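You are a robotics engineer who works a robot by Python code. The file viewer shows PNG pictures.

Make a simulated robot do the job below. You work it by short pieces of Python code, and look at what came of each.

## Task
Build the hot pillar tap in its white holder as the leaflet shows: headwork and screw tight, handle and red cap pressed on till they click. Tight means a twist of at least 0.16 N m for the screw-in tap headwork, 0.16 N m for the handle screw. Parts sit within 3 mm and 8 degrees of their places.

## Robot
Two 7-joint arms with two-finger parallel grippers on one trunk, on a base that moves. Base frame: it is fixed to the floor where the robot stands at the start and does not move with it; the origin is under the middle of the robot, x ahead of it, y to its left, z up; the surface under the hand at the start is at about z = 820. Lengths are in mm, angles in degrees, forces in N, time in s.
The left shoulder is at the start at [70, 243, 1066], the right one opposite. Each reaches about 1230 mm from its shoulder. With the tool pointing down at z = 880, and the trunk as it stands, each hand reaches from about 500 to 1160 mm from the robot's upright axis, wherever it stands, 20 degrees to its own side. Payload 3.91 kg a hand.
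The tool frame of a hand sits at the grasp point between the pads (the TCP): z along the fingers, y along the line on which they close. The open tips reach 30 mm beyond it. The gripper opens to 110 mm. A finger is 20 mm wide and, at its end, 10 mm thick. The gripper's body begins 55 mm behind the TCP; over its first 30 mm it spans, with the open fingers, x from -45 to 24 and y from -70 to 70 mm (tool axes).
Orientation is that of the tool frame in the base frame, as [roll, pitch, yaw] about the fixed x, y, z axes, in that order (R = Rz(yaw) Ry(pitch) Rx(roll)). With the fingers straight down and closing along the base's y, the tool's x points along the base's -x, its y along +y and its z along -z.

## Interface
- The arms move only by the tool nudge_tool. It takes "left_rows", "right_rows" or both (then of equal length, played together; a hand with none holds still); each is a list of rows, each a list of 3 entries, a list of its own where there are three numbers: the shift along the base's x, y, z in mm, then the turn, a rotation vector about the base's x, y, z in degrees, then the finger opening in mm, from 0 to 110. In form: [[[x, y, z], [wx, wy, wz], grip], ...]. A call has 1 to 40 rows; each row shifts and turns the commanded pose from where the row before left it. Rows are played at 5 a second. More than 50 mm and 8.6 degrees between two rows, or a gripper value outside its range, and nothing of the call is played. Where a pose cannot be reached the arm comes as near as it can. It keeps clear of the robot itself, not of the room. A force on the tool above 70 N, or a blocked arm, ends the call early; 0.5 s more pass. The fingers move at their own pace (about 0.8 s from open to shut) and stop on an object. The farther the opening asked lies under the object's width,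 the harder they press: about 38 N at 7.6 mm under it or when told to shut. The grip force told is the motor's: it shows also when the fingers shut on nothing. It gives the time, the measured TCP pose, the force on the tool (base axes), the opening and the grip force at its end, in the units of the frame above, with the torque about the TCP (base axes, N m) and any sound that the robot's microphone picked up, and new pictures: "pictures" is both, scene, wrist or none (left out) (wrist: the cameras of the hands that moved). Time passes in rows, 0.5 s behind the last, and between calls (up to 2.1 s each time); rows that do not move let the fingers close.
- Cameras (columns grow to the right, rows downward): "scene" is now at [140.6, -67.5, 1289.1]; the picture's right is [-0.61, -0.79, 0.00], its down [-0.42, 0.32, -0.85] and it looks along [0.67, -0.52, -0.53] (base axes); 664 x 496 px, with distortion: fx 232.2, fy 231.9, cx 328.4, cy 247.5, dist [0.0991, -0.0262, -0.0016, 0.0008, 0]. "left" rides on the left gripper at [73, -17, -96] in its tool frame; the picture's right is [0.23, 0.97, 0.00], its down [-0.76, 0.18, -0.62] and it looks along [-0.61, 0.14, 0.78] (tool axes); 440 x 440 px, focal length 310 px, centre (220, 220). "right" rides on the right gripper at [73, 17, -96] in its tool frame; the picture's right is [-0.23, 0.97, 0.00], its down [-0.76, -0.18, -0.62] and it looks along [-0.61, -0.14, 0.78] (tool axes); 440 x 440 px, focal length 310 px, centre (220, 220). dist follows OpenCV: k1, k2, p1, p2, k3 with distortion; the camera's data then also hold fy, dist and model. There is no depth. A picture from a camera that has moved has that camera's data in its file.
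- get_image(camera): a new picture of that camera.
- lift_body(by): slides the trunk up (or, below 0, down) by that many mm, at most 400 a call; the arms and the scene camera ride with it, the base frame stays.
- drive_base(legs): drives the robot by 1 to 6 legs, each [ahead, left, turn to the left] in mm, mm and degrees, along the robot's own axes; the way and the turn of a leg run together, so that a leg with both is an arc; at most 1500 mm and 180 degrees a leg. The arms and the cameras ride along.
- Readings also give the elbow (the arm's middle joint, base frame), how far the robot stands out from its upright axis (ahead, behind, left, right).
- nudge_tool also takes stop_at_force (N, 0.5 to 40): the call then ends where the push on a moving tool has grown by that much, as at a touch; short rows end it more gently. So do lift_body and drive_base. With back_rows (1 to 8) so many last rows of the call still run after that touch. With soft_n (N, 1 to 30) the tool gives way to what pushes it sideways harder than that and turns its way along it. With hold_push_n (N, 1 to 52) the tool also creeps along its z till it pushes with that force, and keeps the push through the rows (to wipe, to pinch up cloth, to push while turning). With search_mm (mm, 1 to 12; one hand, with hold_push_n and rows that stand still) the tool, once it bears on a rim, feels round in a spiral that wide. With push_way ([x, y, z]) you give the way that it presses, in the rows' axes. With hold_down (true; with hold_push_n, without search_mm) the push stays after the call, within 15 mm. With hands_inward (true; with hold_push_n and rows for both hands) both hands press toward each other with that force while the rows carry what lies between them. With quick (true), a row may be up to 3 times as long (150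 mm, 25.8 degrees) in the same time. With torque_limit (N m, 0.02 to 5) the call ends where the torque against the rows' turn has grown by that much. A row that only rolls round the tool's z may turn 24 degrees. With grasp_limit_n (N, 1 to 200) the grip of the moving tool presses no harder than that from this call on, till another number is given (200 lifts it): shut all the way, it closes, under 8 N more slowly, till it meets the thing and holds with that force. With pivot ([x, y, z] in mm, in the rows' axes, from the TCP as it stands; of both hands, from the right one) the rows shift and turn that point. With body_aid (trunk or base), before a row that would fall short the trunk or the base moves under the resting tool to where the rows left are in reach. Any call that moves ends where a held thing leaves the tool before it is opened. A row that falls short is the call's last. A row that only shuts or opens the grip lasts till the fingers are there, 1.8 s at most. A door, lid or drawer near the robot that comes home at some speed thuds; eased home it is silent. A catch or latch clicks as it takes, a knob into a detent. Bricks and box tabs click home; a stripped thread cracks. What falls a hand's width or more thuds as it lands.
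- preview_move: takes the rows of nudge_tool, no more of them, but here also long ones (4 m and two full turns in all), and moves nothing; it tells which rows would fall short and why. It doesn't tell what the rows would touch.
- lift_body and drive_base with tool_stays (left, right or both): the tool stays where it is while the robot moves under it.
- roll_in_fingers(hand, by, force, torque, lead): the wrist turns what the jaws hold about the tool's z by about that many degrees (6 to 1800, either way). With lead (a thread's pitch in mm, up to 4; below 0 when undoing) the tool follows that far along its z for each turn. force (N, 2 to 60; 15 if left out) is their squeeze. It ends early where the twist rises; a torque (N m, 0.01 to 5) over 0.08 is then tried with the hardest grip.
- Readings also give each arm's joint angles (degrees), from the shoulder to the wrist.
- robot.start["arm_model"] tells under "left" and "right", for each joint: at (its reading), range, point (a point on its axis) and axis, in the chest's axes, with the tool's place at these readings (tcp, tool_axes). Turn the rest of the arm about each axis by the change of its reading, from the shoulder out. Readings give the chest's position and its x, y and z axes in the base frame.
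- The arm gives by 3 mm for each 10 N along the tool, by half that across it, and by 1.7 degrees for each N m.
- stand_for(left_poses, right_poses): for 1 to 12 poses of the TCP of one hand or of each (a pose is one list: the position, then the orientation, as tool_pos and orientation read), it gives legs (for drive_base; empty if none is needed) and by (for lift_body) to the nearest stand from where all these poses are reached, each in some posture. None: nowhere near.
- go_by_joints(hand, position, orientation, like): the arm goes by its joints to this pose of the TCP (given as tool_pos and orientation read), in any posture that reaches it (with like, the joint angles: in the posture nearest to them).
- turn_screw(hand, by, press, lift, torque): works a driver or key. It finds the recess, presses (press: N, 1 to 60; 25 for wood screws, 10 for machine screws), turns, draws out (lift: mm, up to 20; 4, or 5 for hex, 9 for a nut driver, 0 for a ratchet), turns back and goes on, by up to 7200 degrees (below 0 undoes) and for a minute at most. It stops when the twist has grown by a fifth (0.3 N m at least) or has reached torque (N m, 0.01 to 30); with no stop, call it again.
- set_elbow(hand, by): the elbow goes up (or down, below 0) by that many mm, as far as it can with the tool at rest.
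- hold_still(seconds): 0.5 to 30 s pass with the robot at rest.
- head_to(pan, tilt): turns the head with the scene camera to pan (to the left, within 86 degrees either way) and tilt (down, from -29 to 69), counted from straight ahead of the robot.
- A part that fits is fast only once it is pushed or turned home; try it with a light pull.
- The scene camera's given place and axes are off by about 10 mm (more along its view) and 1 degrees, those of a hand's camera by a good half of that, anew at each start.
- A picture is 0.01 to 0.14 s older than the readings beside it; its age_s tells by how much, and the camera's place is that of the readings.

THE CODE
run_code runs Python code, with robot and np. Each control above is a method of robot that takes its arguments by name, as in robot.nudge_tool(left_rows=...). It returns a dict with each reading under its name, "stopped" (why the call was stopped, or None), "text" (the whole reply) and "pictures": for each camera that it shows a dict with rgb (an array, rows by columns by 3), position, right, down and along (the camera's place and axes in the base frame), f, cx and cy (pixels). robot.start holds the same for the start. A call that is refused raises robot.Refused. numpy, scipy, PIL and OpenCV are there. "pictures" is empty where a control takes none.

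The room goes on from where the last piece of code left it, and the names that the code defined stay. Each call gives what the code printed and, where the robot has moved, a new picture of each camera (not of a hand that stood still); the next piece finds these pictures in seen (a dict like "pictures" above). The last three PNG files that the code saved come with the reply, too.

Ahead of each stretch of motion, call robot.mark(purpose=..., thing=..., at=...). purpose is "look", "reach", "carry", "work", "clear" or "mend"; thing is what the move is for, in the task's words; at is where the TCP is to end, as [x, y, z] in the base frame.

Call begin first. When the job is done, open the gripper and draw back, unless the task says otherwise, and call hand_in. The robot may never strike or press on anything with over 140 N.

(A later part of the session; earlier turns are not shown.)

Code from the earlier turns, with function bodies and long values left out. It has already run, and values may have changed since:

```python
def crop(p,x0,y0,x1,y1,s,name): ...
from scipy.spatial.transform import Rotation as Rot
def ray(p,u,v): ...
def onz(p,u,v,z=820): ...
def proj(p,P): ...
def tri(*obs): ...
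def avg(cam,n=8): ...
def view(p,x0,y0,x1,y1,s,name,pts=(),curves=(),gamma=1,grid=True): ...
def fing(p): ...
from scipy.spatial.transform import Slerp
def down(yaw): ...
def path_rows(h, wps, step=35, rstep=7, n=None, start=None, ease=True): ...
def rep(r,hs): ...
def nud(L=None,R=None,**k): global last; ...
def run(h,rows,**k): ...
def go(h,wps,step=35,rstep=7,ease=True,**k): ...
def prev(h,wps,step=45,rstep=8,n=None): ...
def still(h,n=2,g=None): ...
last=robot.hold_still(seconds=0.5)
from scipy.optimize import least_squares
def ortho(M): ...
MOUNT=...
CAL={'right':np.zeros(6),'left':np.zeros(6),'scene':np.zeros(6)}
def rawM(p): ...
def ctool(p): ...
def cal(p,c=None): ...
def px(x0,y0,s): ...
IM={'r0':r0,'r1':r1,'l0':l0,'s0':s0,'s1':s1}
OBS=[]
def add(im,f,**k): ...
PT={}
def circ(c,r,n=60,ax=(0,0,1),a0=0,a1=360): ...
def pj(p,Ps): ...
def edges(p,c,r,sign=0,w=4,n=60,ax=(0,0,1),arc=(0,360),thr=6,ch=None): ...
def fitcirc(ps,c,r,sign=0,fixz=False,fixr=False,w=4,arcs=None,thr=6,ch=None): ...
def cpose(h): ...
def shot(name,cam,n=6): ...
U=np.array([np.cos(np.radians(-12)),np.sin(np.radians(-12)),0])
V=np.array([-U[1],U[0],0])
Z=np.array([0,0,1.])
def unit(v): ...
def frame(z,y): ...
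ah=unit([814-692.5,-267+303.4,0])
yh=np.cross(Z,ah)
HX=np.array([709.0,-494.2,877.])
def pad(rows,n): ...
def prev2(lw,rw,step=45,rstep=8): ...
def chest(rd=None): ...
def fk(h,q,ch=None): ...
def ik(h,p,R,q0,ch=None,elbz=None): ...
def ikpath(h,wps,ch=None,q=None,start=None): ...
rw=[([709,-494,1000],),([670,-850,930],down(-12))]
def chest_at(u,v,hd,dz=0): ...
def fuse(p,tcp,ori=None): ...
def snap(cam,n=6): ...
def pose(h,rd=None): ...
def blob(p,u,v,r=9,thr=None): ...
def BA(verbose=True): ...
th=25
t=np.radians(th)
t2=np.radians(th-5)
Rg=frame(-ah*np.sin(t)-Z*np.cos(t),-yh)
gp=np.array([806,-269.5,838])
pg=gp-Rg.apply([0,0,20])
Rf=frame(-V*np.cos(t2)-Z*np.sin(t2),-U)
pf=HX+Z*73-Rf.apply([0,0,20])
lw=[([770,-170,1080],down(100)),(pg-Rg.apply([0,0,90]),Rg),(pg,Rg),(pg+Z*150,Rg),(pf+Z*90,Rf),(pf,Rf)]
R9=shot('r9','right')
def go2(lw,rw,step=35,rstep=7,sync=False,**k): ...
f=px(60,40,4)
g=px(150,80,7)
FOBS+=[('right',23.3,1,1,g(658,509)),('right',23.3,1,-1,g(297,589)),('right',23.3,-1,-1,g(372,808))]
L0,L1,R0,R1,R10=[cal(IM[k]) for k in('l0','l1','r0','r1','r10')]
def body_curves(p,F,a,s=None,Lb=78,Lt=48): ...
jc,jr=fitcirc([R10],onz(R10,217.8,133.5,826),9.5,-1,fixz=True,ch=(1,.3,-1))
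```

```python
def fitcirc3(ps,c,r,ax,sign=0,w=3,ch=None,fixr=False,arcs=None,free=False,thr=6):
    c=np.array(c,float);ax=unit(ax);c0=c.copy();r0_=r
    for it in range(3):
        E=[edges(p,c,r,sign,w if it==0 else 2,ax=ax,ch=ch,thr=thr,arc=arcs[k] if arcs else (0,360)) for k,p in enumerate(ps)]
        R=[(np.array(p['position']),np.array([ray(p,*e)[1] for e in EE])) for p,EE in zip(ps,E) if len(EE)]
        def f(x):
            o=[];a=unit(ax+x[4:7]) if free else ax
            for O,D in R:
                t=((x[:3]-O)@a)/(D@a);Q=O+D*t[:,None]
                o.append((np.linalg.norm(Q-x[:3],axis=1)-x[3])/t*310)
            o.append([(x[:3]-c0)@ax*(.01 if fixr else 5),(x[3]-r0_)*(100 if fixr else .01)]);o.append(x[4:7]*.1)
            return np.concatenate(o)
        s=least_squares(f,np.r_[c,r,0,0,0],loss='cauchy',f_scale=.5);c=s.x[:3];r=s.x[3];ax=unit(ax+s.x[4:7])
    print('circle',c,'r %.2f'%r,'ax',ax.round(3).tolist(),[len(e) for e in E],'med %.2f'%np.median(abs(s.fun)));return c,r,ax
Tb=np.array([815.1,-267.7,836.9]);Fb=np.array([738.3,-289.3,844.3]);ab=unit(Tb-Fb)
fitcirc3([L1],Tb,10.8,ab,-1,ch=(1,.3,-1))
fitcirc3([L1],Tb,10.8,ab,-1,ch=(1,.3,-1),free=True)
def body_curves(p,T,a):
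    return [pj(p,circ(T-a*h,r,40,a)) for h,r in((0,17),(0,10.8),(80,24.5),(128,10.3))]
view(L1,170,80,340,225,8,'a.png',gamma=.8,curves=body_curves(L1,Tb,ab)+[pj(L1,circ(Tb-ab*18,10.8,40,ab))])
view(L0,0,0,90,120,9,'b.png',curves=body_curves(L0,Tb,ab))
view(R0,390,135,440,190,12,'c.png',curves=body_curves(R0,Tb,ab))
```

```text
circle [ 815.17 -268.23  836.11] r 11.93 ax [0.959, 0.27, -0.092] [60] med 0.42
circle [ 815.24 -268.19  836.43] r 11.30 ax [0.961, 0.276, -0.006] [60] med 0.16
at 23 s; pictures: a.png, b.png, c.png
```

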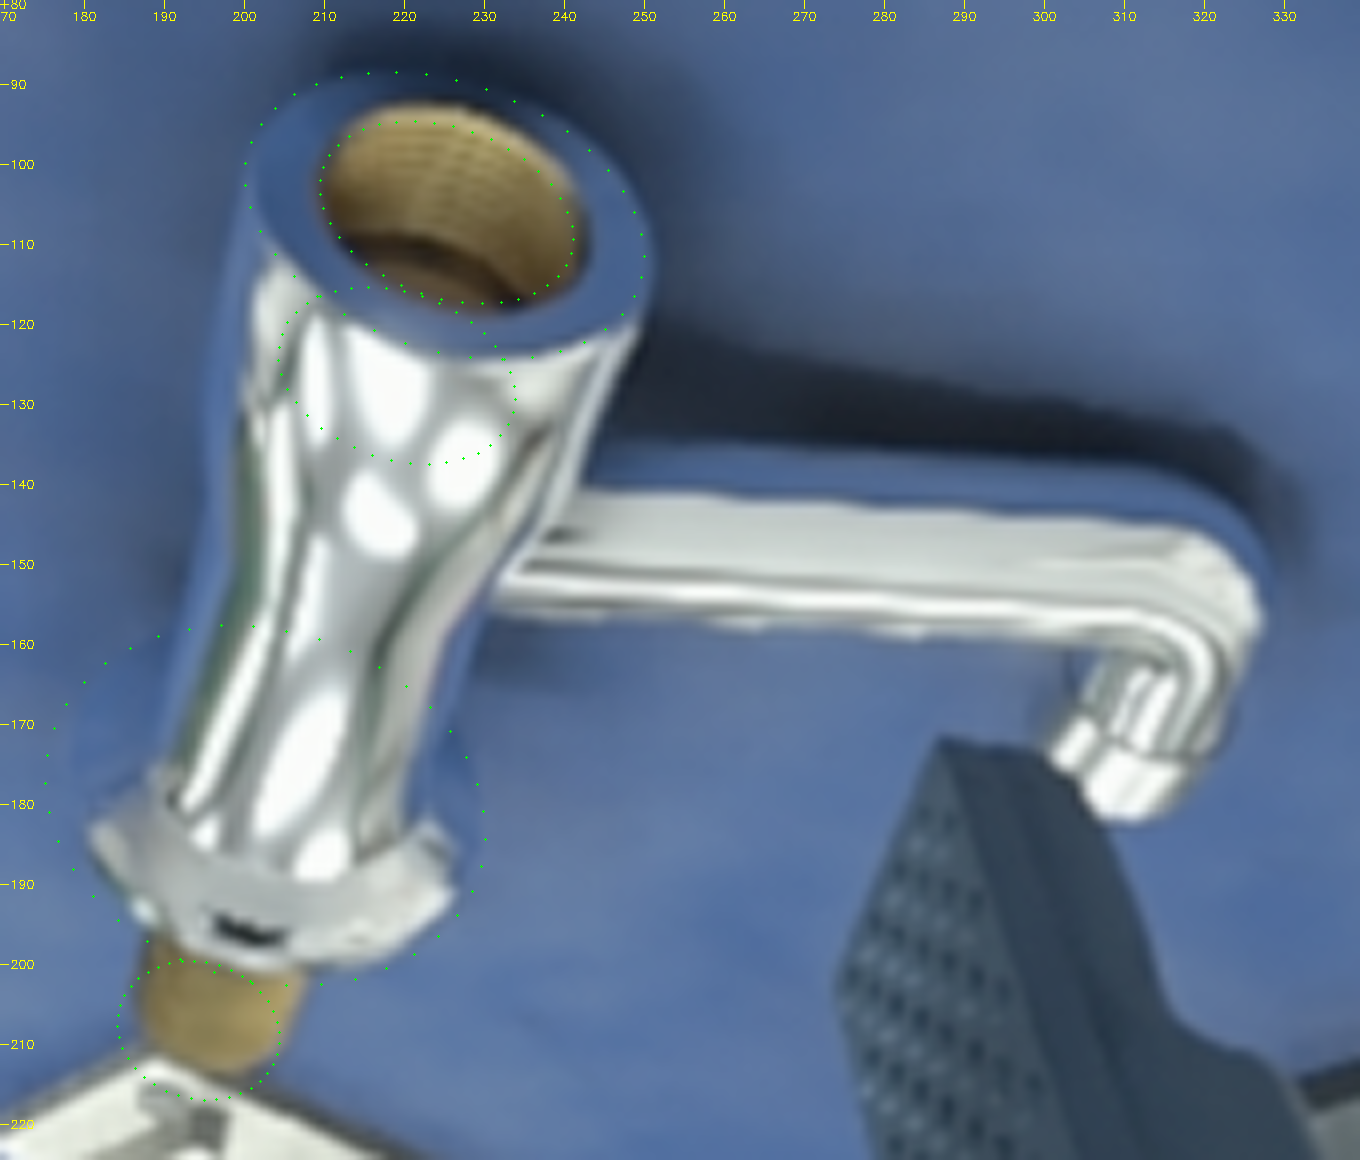

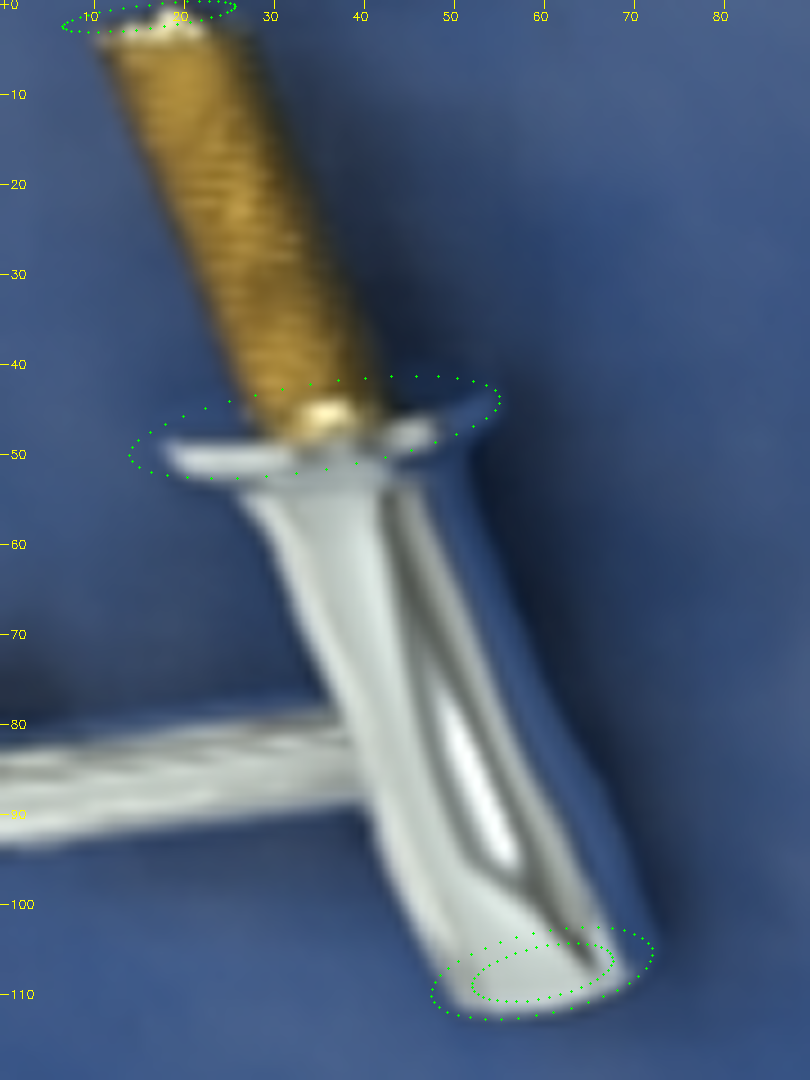

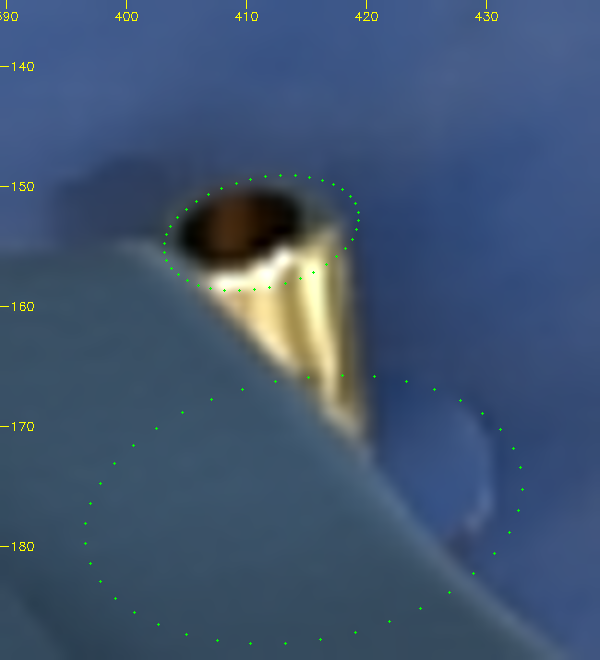

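```python
Tb=np.array([815.2,-268.1,836.8]);ab=unit(Tb-[693.5,-303,846.2]);ah=unit([ab[0],ab[1],0]);yh=np.cross(Z,ah)
t=np.radians(25);Rg=frame(-ah*np.sin(t)-Z*np.cos(t),-yh);gp=Tb-10*ab;pg=gp-Rg.apply([0,0,19.5])
print(pg,ab)
go2([(pg-Rg.apply([0,0,30]),Rg,54),(pg,Rg,50)],[([671,-852.8,885],down(-12),18),([671,-852.8,872.4],down(-12),18)],step=20,sync=True)
L2=shot('l2','left');R11=shot('r11','right')
view(L2,120,80,340,280,5,'a.png',gamma=.8,curves=body_curves(L2,Tb,ab))
view(R11,170,110,270,210,8,'b.png',gamma=.8,curves=fing(R11))
jc2,_=fitcirc([R11],jc-[0,0,1],9.9,-1,fixz=True,ch=(1,.3,-1));print(R11['tR'].inv().apply(jc2-R11['tp']))
```

```text
[ 813.54 -268.58  855.21] [ 0.96  0.27 -0.07]
left pos [812.2, -268.2, 854.1] ori [179.9, 24.9, 16.4] F [-0.1, 0.2, -0.2] T [-0.03, 0.01, -0.02] open 49.9 gf 0.0 
   q [98.2, -4.2, -108.9, 59.0, -48.6, 84.0, 72.3] elbow [605.8, 168.5, 1128.8]
right pos [672.4, -853.7, 872.7] ori [-179.8, -0.2, 168.2] F [-0.4, -0.6, 0.0] T [0.0, -0.05, -0.02] open 17.4 gf 0.1 
   q [-29.5, 107.8, 11.2, 79.7, 108.9, -74.0, 5.2] elbow [184.4, -757.0, 1200.9]
  t 24.6 stopped None ["left joints allow a turn about the tool's z of: [250.0, -120.0]", "right joints allow a turn about the tool's z of: [190.0, -170.0]"]
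l2 tcp [ 812.02 -268.61  854.62] [179.84  24.88  16.31]
r11 tcp [ 672.41 -853.64  872.49] [-179.83   -0.19  168.22]
circle [ 672.03 -852.58  825.  ] r 9.92 n [52] med 0.12
[ 0.42  1.1  47.49]
at 25 s; pictures: scene, right, left, a.png, b.png
```

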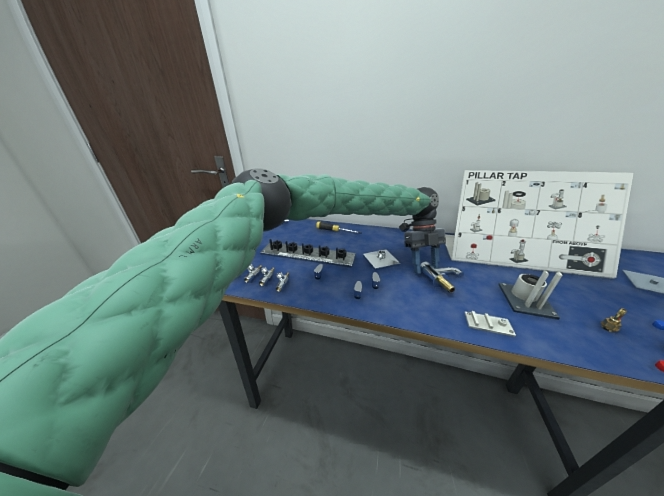

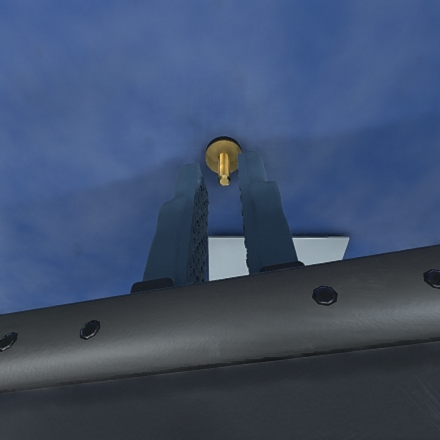

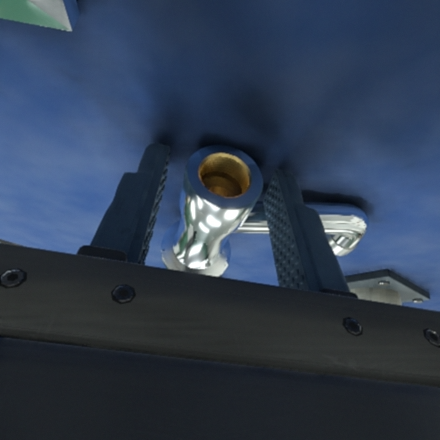

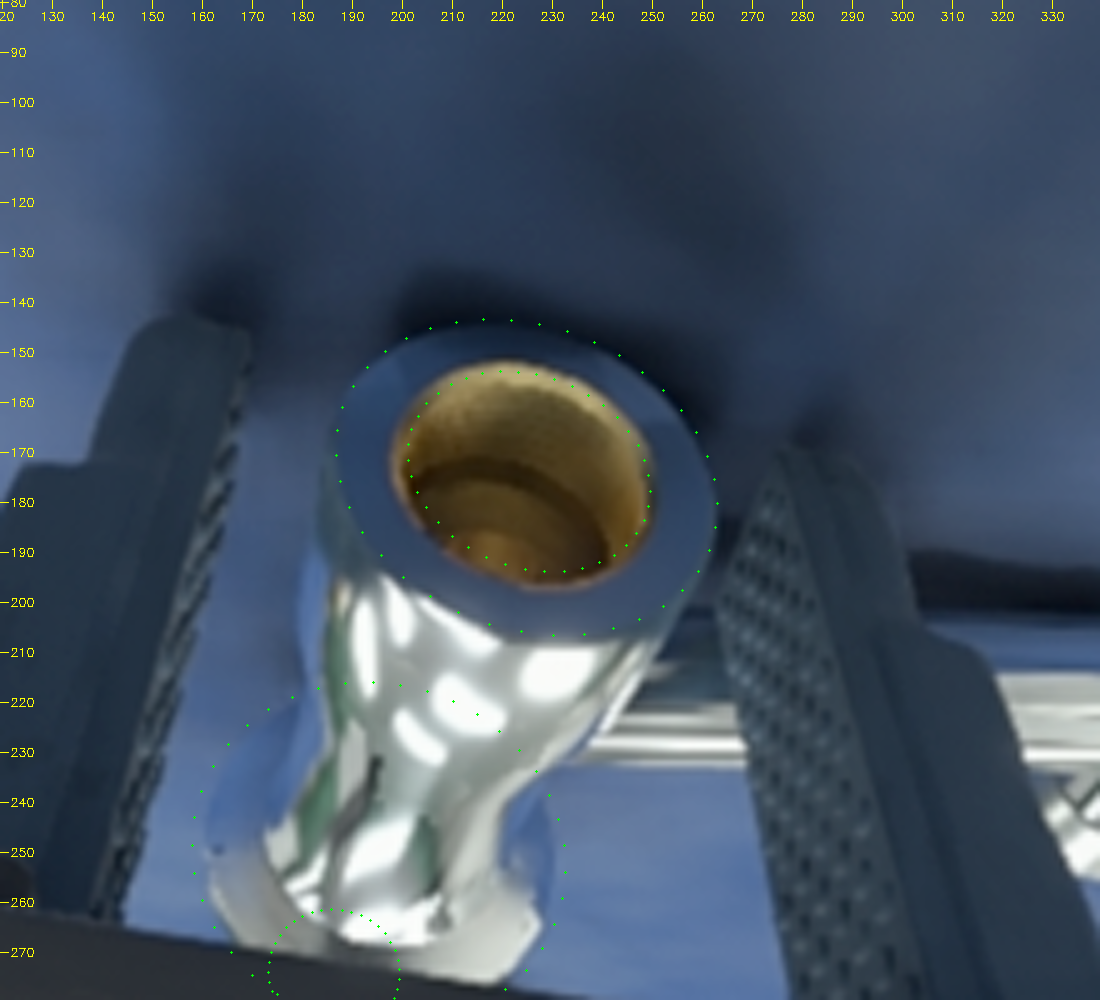

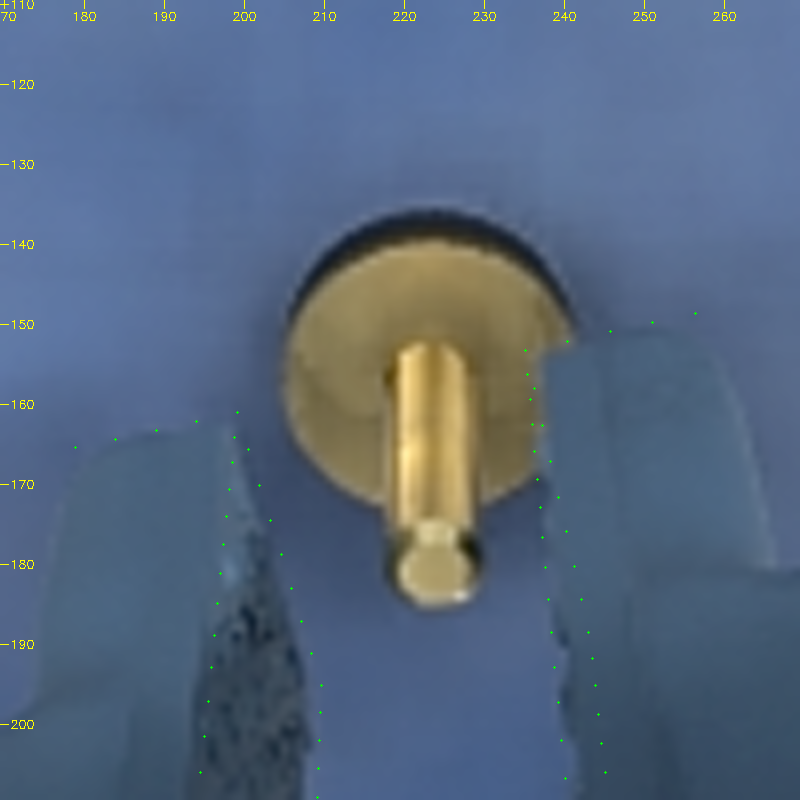

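```python
c,r_,a=fitcirc3([L2],Tb,11.8,ab,-1,ch=(1,.3,-1));off=L2['tR'].inv().apply(c-L2['tp']);print(off)
dl=L2['tR'].apply([.8,off[1],0])+.6*Z
nud([[dl.tolist(),[0,0,0],44]]+still('left',2,0),[[(1.1*V-.3*U).tolist(),[0,0,0],14]]+still('right',2,0))
L3=shot('l3','left');R12=shot('r12','right')
view(L3,120,80,380,300,5,'a.png',gamma=.8,curves=body_curves(L3,Tb,ab))
view(R12,170,110,270,210,8,'b.png',gamma=.8)
```

```text
circle [ 815.16 -267.84  837.29] r 12.01 ax [0.959, 0.275, -0.074] [60] med 0.39
[10.22  0.11 14.36]
left pos [813.0, -268.8, 854.3] ori [-179.9, 25.0, 16.2] F [0.3, -0.9, 0.3] T [-0.03, -0.04, 0.0] open 34.6 gf 38.1 
   q [98.2, -4.1, -108.9, 59.0, -48.5, 84.1, 72.3] elbow [605.8, 168.5, 1128.8]
right pos [671.7, -853.2, 874.6] ori [180.0, -0.5, 168.3] F [0.0, 0.0, -0.1] T [-0.01, -0.01, -0.01] open 5.2 gf 12.6 
   q [-29.1, 107.6, 11.1, 79.9, 108.9, -74.4, 5.2] elbow [184.4, -756.6, 1198.8]
  t 27.1 stopped None ['left_mean force: [-0.55, -0.03, 0.12]', 'right_mean force: [-0.19, 0.1, 0.28]', "left joints allow a turn about the tool's z of: [250.0, -120.0]", "right joints allow a turn about the tool's z of: [190.0, -170.0]"]
l3 tcp [ 812.38 -268.89  854.59] [-179.97   24.95   16.26]
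r12 tcp [ 671.33 -852.83  874.35] [179.94  -0.47 168.33]
at 27 s; pictures: scene, right, left, a.png, b.png
```

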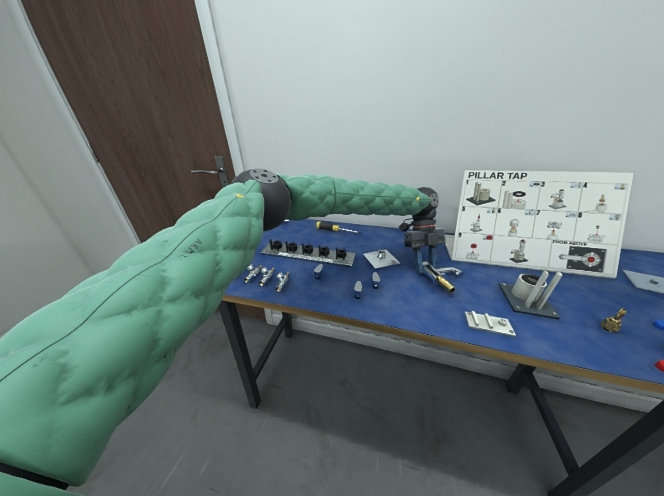

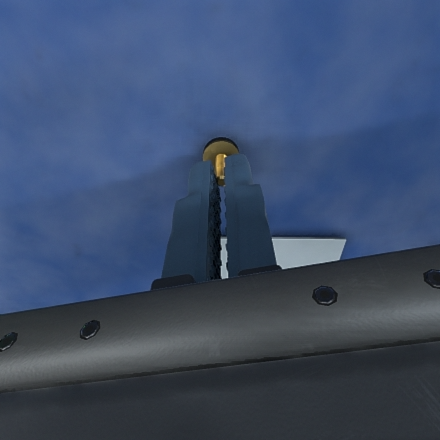

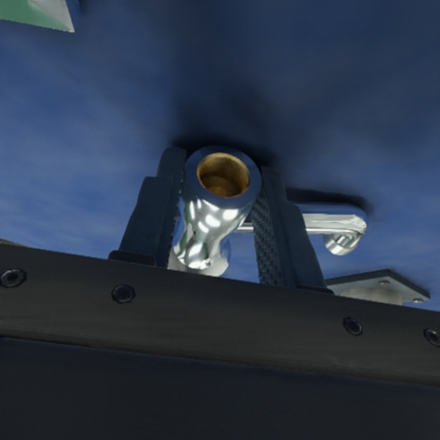

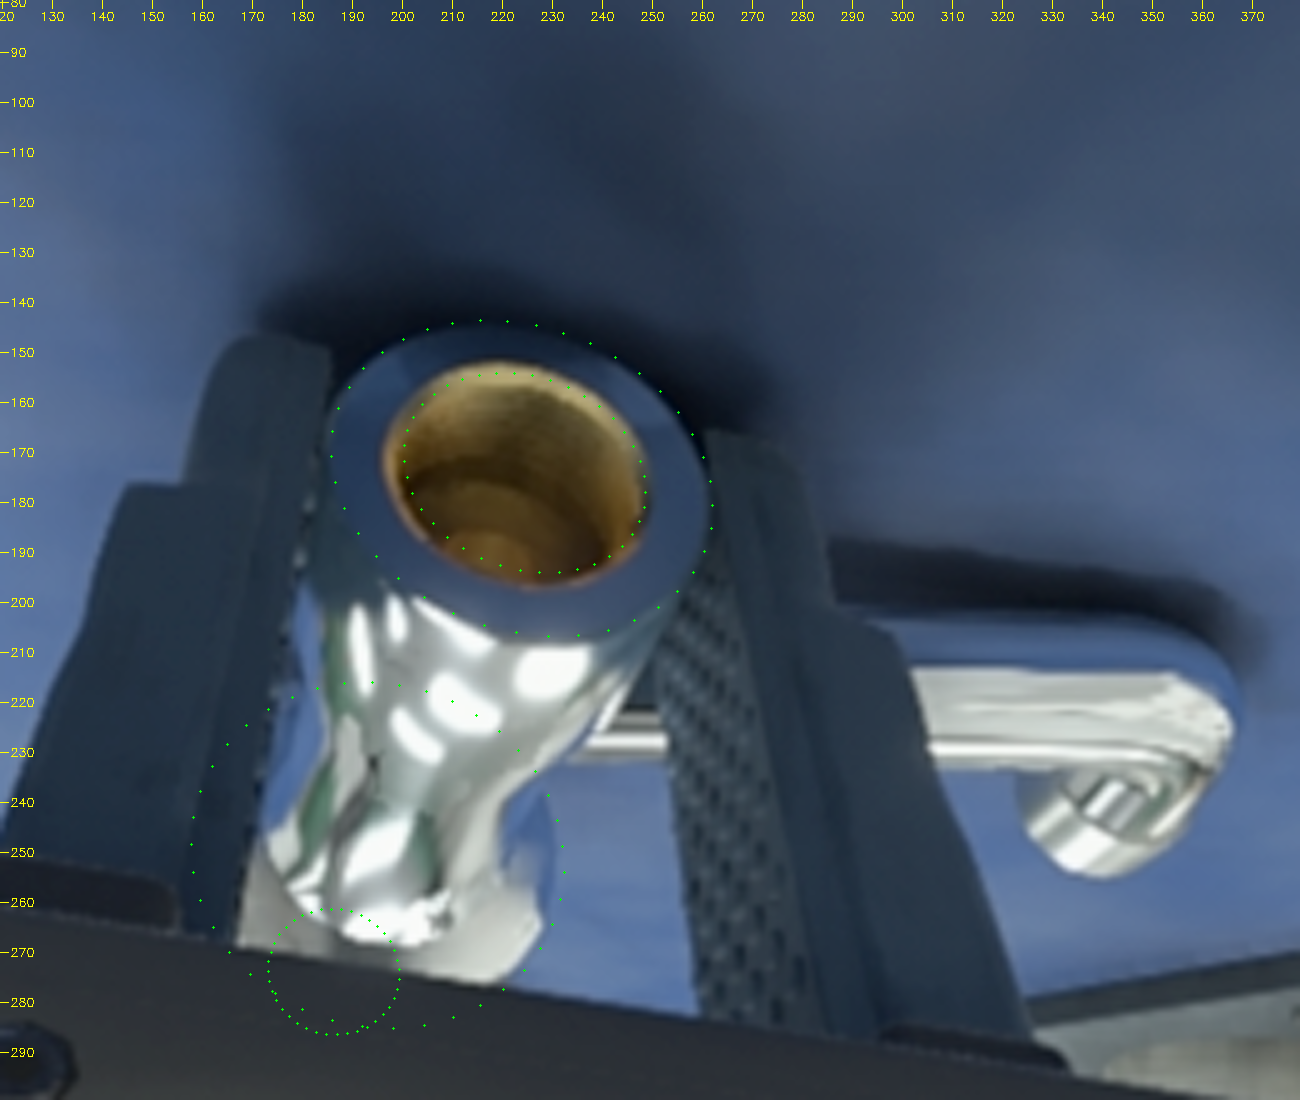

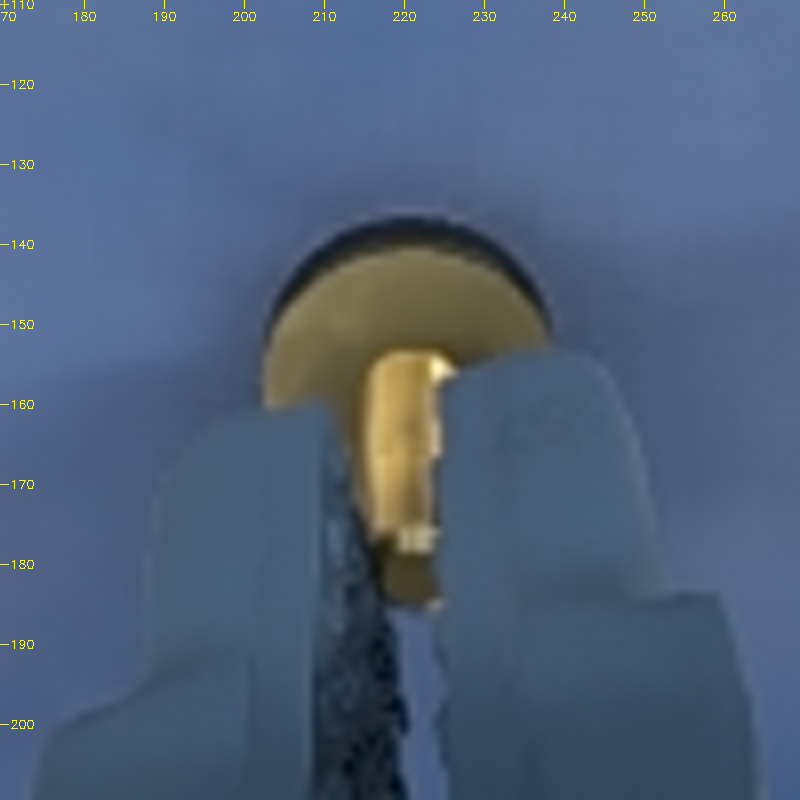

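```python
tp,tR=L3['tp'],L3['tR']
sp=np.array([784.2,-368.4,832.3])-Tb;sp=unit(sp-ab*(sp@ab))
Tt=tR.inv().apply(Tb+[0,0,.3]-tp);Tt[1]=0;at=tR.inv().apply(ab);st=tR.inv().apply(sp);print(Tt,at,st)
def align(a_t,s_t,a_w,s_w):
    A=frame(a_t,s_t);B=frame(a_w,s_w);return B*A.inv()
HX=np.array([708.9,-494.1,877.])
Rf=align(at,st,Z,-U)
def lp(top): return np.array(top)-Rf.apply(Tt)
top_hover=HX+Z*(3+126+14)
mid=Slerp([0,1],Rot.concatenate([tR,Rf]))
lw=[(tp+Z*35,tR),(tp+[-15,-5,105],mid(.12)),([765,-340,1020],mid(.6)),(lp(top_hover+50*V+15*Z),mid(.97)),(lp(top_hover),Rf)]
obs=HX-35*U-128*V;obs[2]=1000
rw=[([671.4,-853,900],),([665,-780,975],down(0)),(obs,down(20))]
_=prev2(lw+[(lp(HX+Z*82),Rf)],rw)
if 'every row' in _['text']:
    robot.mark(purpose='carry',thing='tap body',at=lp(HX+Z*82).round().tolist())
    go2(lw,rw,step=28,rstep=6,sync=True)
    L4=shot('l4','left');R13=shot('r13','right')
    Tn=L4['tp']+L4['tR'].apply(Tt);an=L4['tR'].apply(at)
    def body_curves(p,T,a): return [pj(p,circ(T-a*h,r,40,a)) for h,r in((0,17),(0,11.9),(79,23),(126,10))]
    view(L4,120,80,380,300,5,'a.png',gamma=.8,curves=body_curves(L4,Tn,an))
    view(R13,220,100,440,290,6,'b.png',gamma=.8,curves=body_curves(R13,Tn,an)+[pj(R13,circ(HX,27))])
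```

```text
[10.03  0.   14.62] [ 0.94  0.   -0.35] [0.03 1.   0.09]
21 7 rows: every row is in reach
left pos [713.3, -476.8, 1015.2] ori [179.0, -69.6, -106.7] F [0.1, -0.3, -2.8] T [0.04, -0.04, -0.03] open 34.6 gf 38.1 
   q [78.3, -5.4, -71.0, 73.5, -64.1, 48.4, -45.1] elbow [598.8, 156.6, 970.7]
right pos [648.1, -611.2, 998.4] ori [179.8, 0.3, -160.2] F [0.5, 0.0, 0.3] T [0.0, 0.02, -0.01] open 5.1 gf 12.9 
   q [-15.4, 111.2, 14.0, 106.1, 108.7, -81.6, 0.5] elbow [158.7, -743.0, 1254.4]
  t 33.8 stopped None ["left joints allow a turn about the tool's z of: [130.0, -280.0]", "right joints allow a turn about the tool's z of: [190.0, -170.0]"]
l4 tcp [ 713.83 -476.58 1015.3 ] [ 179.05  -69.51 -106.78]
r13 tcp [ 647.92 -610.7   998.28] [ 179.75    0.24 -160.19]
at 34 s; pictures: scene, right, left, a.png, b.png
```

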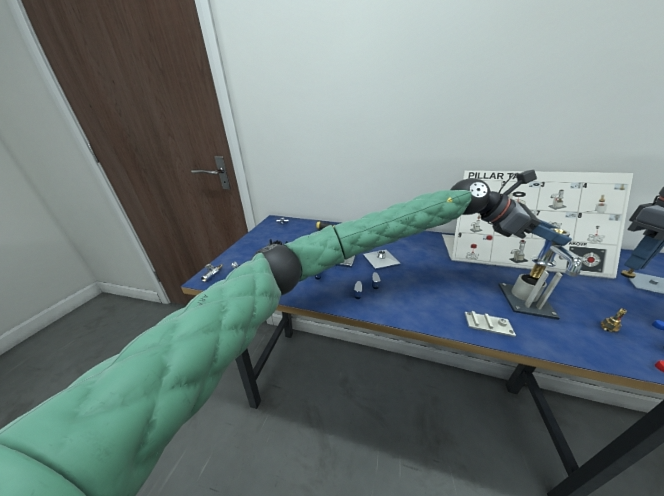

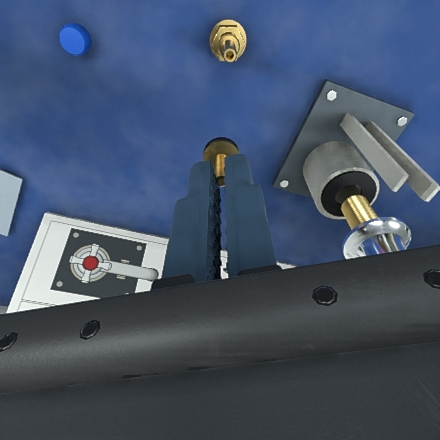

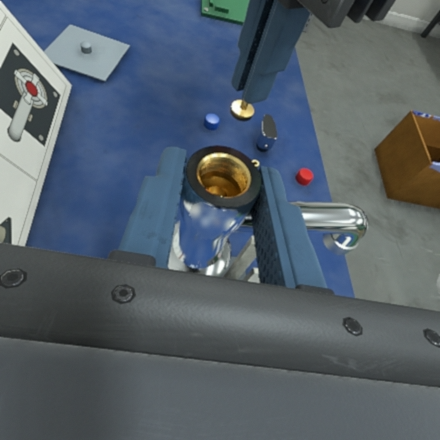

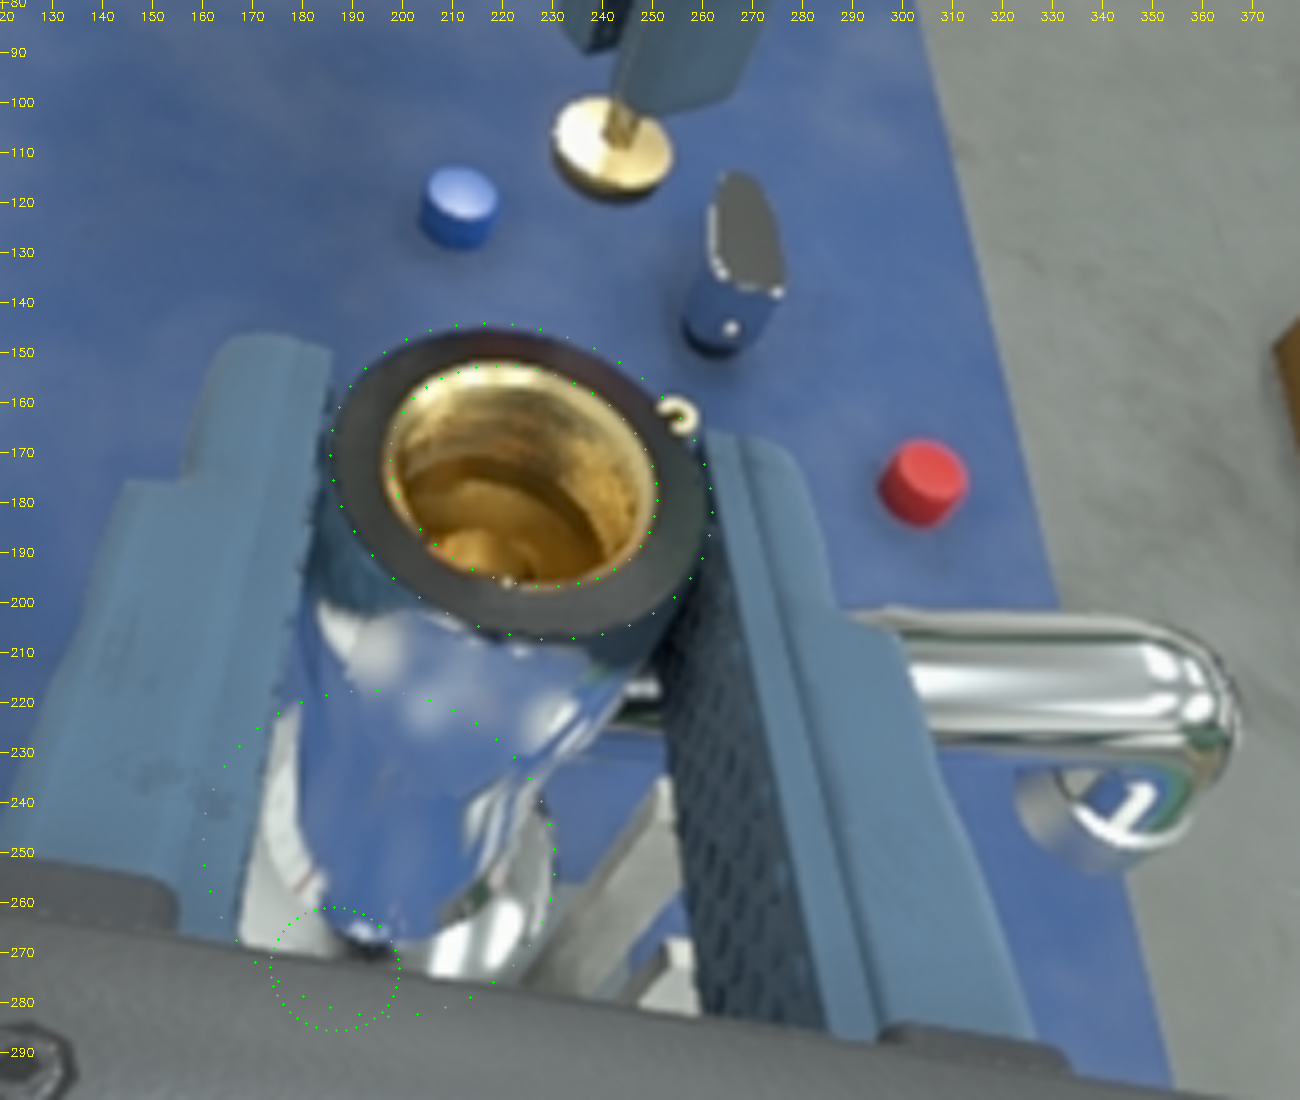

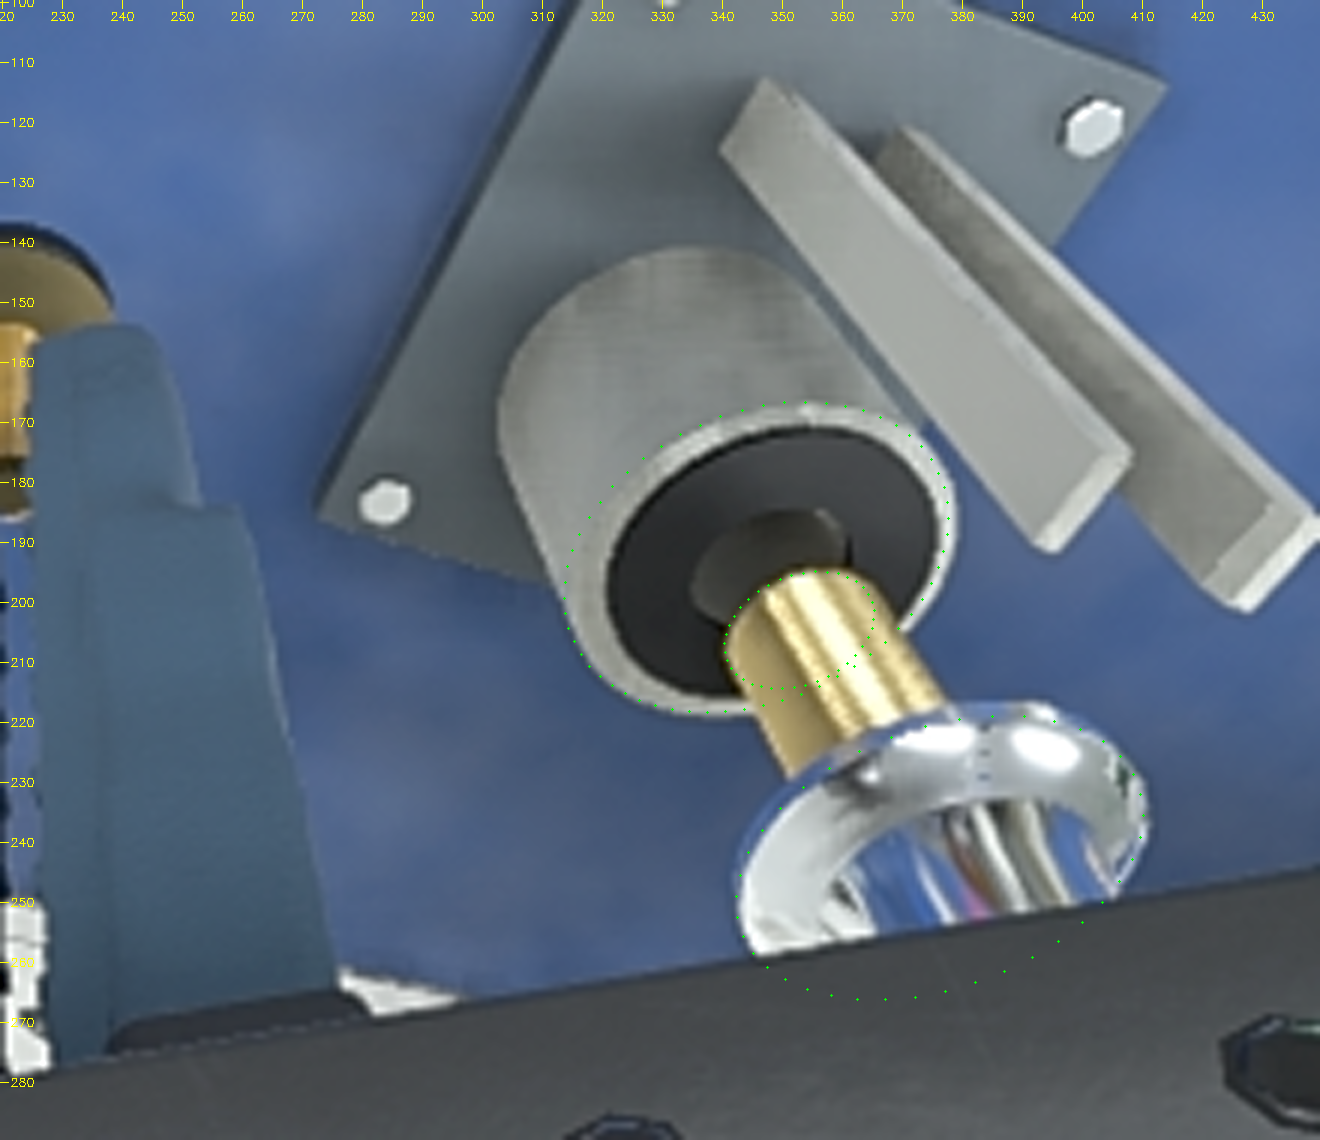

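```python
tail=Tn-126*an;print(Tn,an.round(4).tolist(),tail,L4['tR'].apply(st)@V)
hc,_=fitcirc([R13],HX,27,-1,fixz=True);wc,_=fitcirc([R13],HX+[0,0,1.4],23.3,1,fixz=True)
# spout tip direction check from left camera
tipw=onz(L4,338.3,241.5,Tn[2]-57);print('spout tip',(tipw-Tn)@U,(tipw-Tn)@V)
tipw0=L3['tR'].inv().apply(np.array([784.2,-368.4,832.3])-L3['tp']);print(proj(L4,L4['tp']+L4['tR'].apply(tipw0)))
aim=(hc+wc)/2;aim[2]=877+3+126+3
go('left',[(lp(aim),Rf)],step=6,stop_at_force=5)
L5=shot('l5','left');R14=shot('r14','right')
Tn=L5['tp']+L5['tR'].apply(Tt);an=L5['tR'].apply(at);print(Tn,Tn-126*an)
view(R14,300,155,420,260,10,'b.png',gamma=.8,curves=body_curves(R14,Tn,an)+[pj(R14,circ(hc,27))])
```

```text
[ 708.63 -492.98 1019.58] [0.0026, 0.0031, 1.0] [ 708.31 -493.38  893.58] -6.415231658693514e-05
circle [ 709.32 -492.85  877.  ] r 27.21 n [46] med 0.11
circle [ 707.97 -492.57  878.4 ] r 23.51 n [53] med 0.30
spout tip -90.29605939144182 -2.9681864006215566
[336.76 244.55]
left pos [714.3, -476.8, 1004.6] ori [179.1, -69.2, -107.0] F [-0.6, -0.3, -2.8] T [-0.01, -0.04, 0.0] open 34.6 gf 37.7 
   q [77.8, -5.4, -71.4, 73.5, -64.4, 48.2, -45.6] elbow [598.8, 157.5, 964.3]
  t 35.0 stopped None ["left joints allow a turn about the tool's z of: [130.0, -280.0]"]
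l5 tcp [ 714.28 -476.93 1004.31] [ 179.14  -69.21 -107.02]
r14 tcp [ 647.93 -610.8   998.15] [ 179.76    0.25 -160.19]
[ 709.02 -493.34 1008.5 ] [ 708.95 -493.13  882.5 ]
at 35 s; pictures: scene, left, b.png
```

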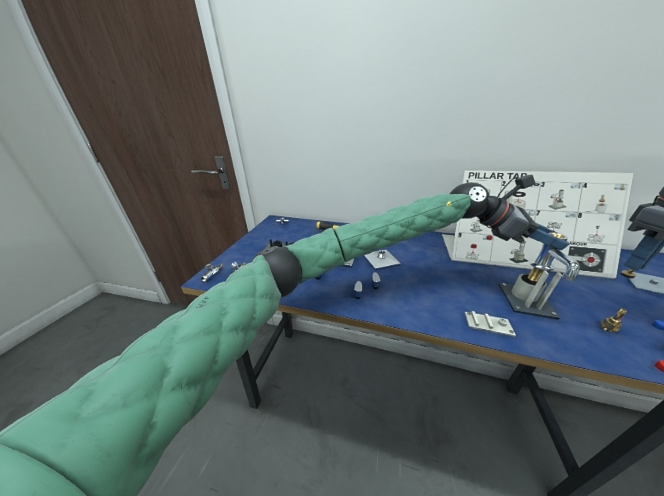

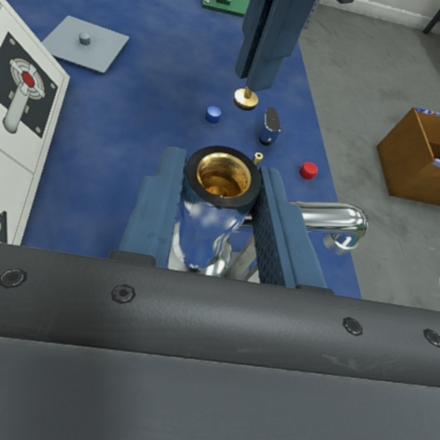

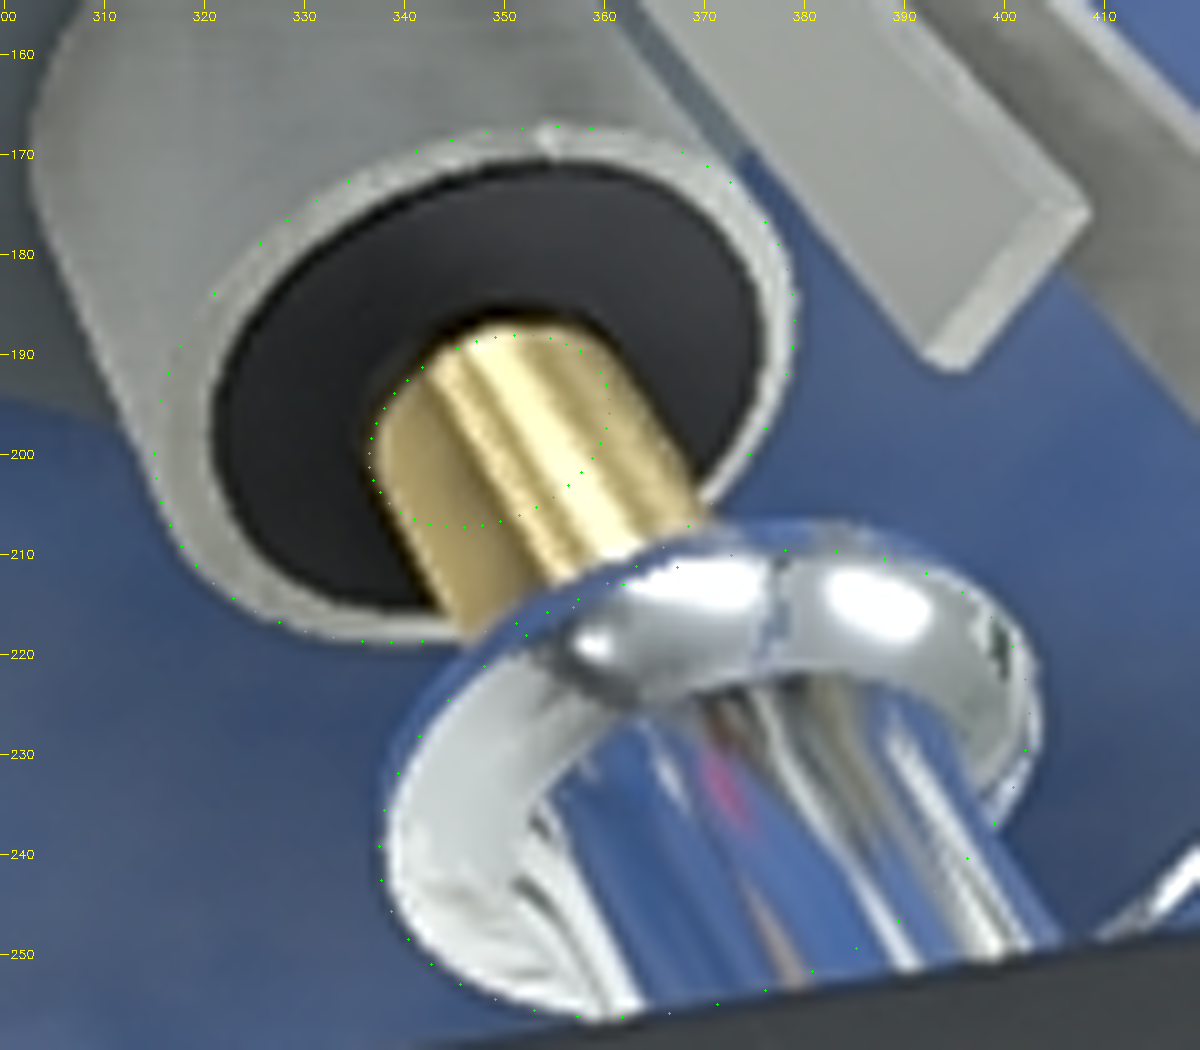

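```python
rows=[[[0.1,0.2,-2],[0,0,0],0]]+[[[0,0,-2],[0,0,0],0]]*3+[[[0,0,-4],[0,0,0],0]]*5
run('left',rows,stop_at_force=7)
L6=shot('l6','left');R15=shot('r15','right')
Tn=L6['tp']+L6['tR'].apply(Tt);an=L6['tR'].apply(at);print(Tn,Tn-126*an)
view(R15,300,140,440,260,8,'b.png',gamma=.8,curves=body_curves(R15,Tn,an)+[pj(R15,circ(hc,27))])
view(L6,150,130,380,300,5,'a.png',gamma=.8,pts=[proj(L6,PT[k]) for k in('pl','pr')])
```

```text
left pos [715.5, -477.0, 976.8] ori [179.0, -69.2, -106.9] F [0.1, -0.1, -3.3] T [-0.01, -0.07, -0.02] open 34.6 gf 38.3 
   q [75.9, -5.3, -72.0, 73.3, -64.8, 47.8, -47.2] elbow [591.4, 156.3, 946.4]
  t 37.4 stopped None ["left joints allow a turn about the tool's z of: [120.0, -290.0]"]
l6 tcp [ 715.24 -477.03  976.59] [ 179.01  -69.17 -106.91]
r15 tcp [ 647.93 -610.9   998.08] [ 179.7     0.25 -160.19]
[ 709.99 -493.44  980.77] [ 709.85 -493.11  854.77]
at 37 s; pictures: scene, left, b.png, a.png
```

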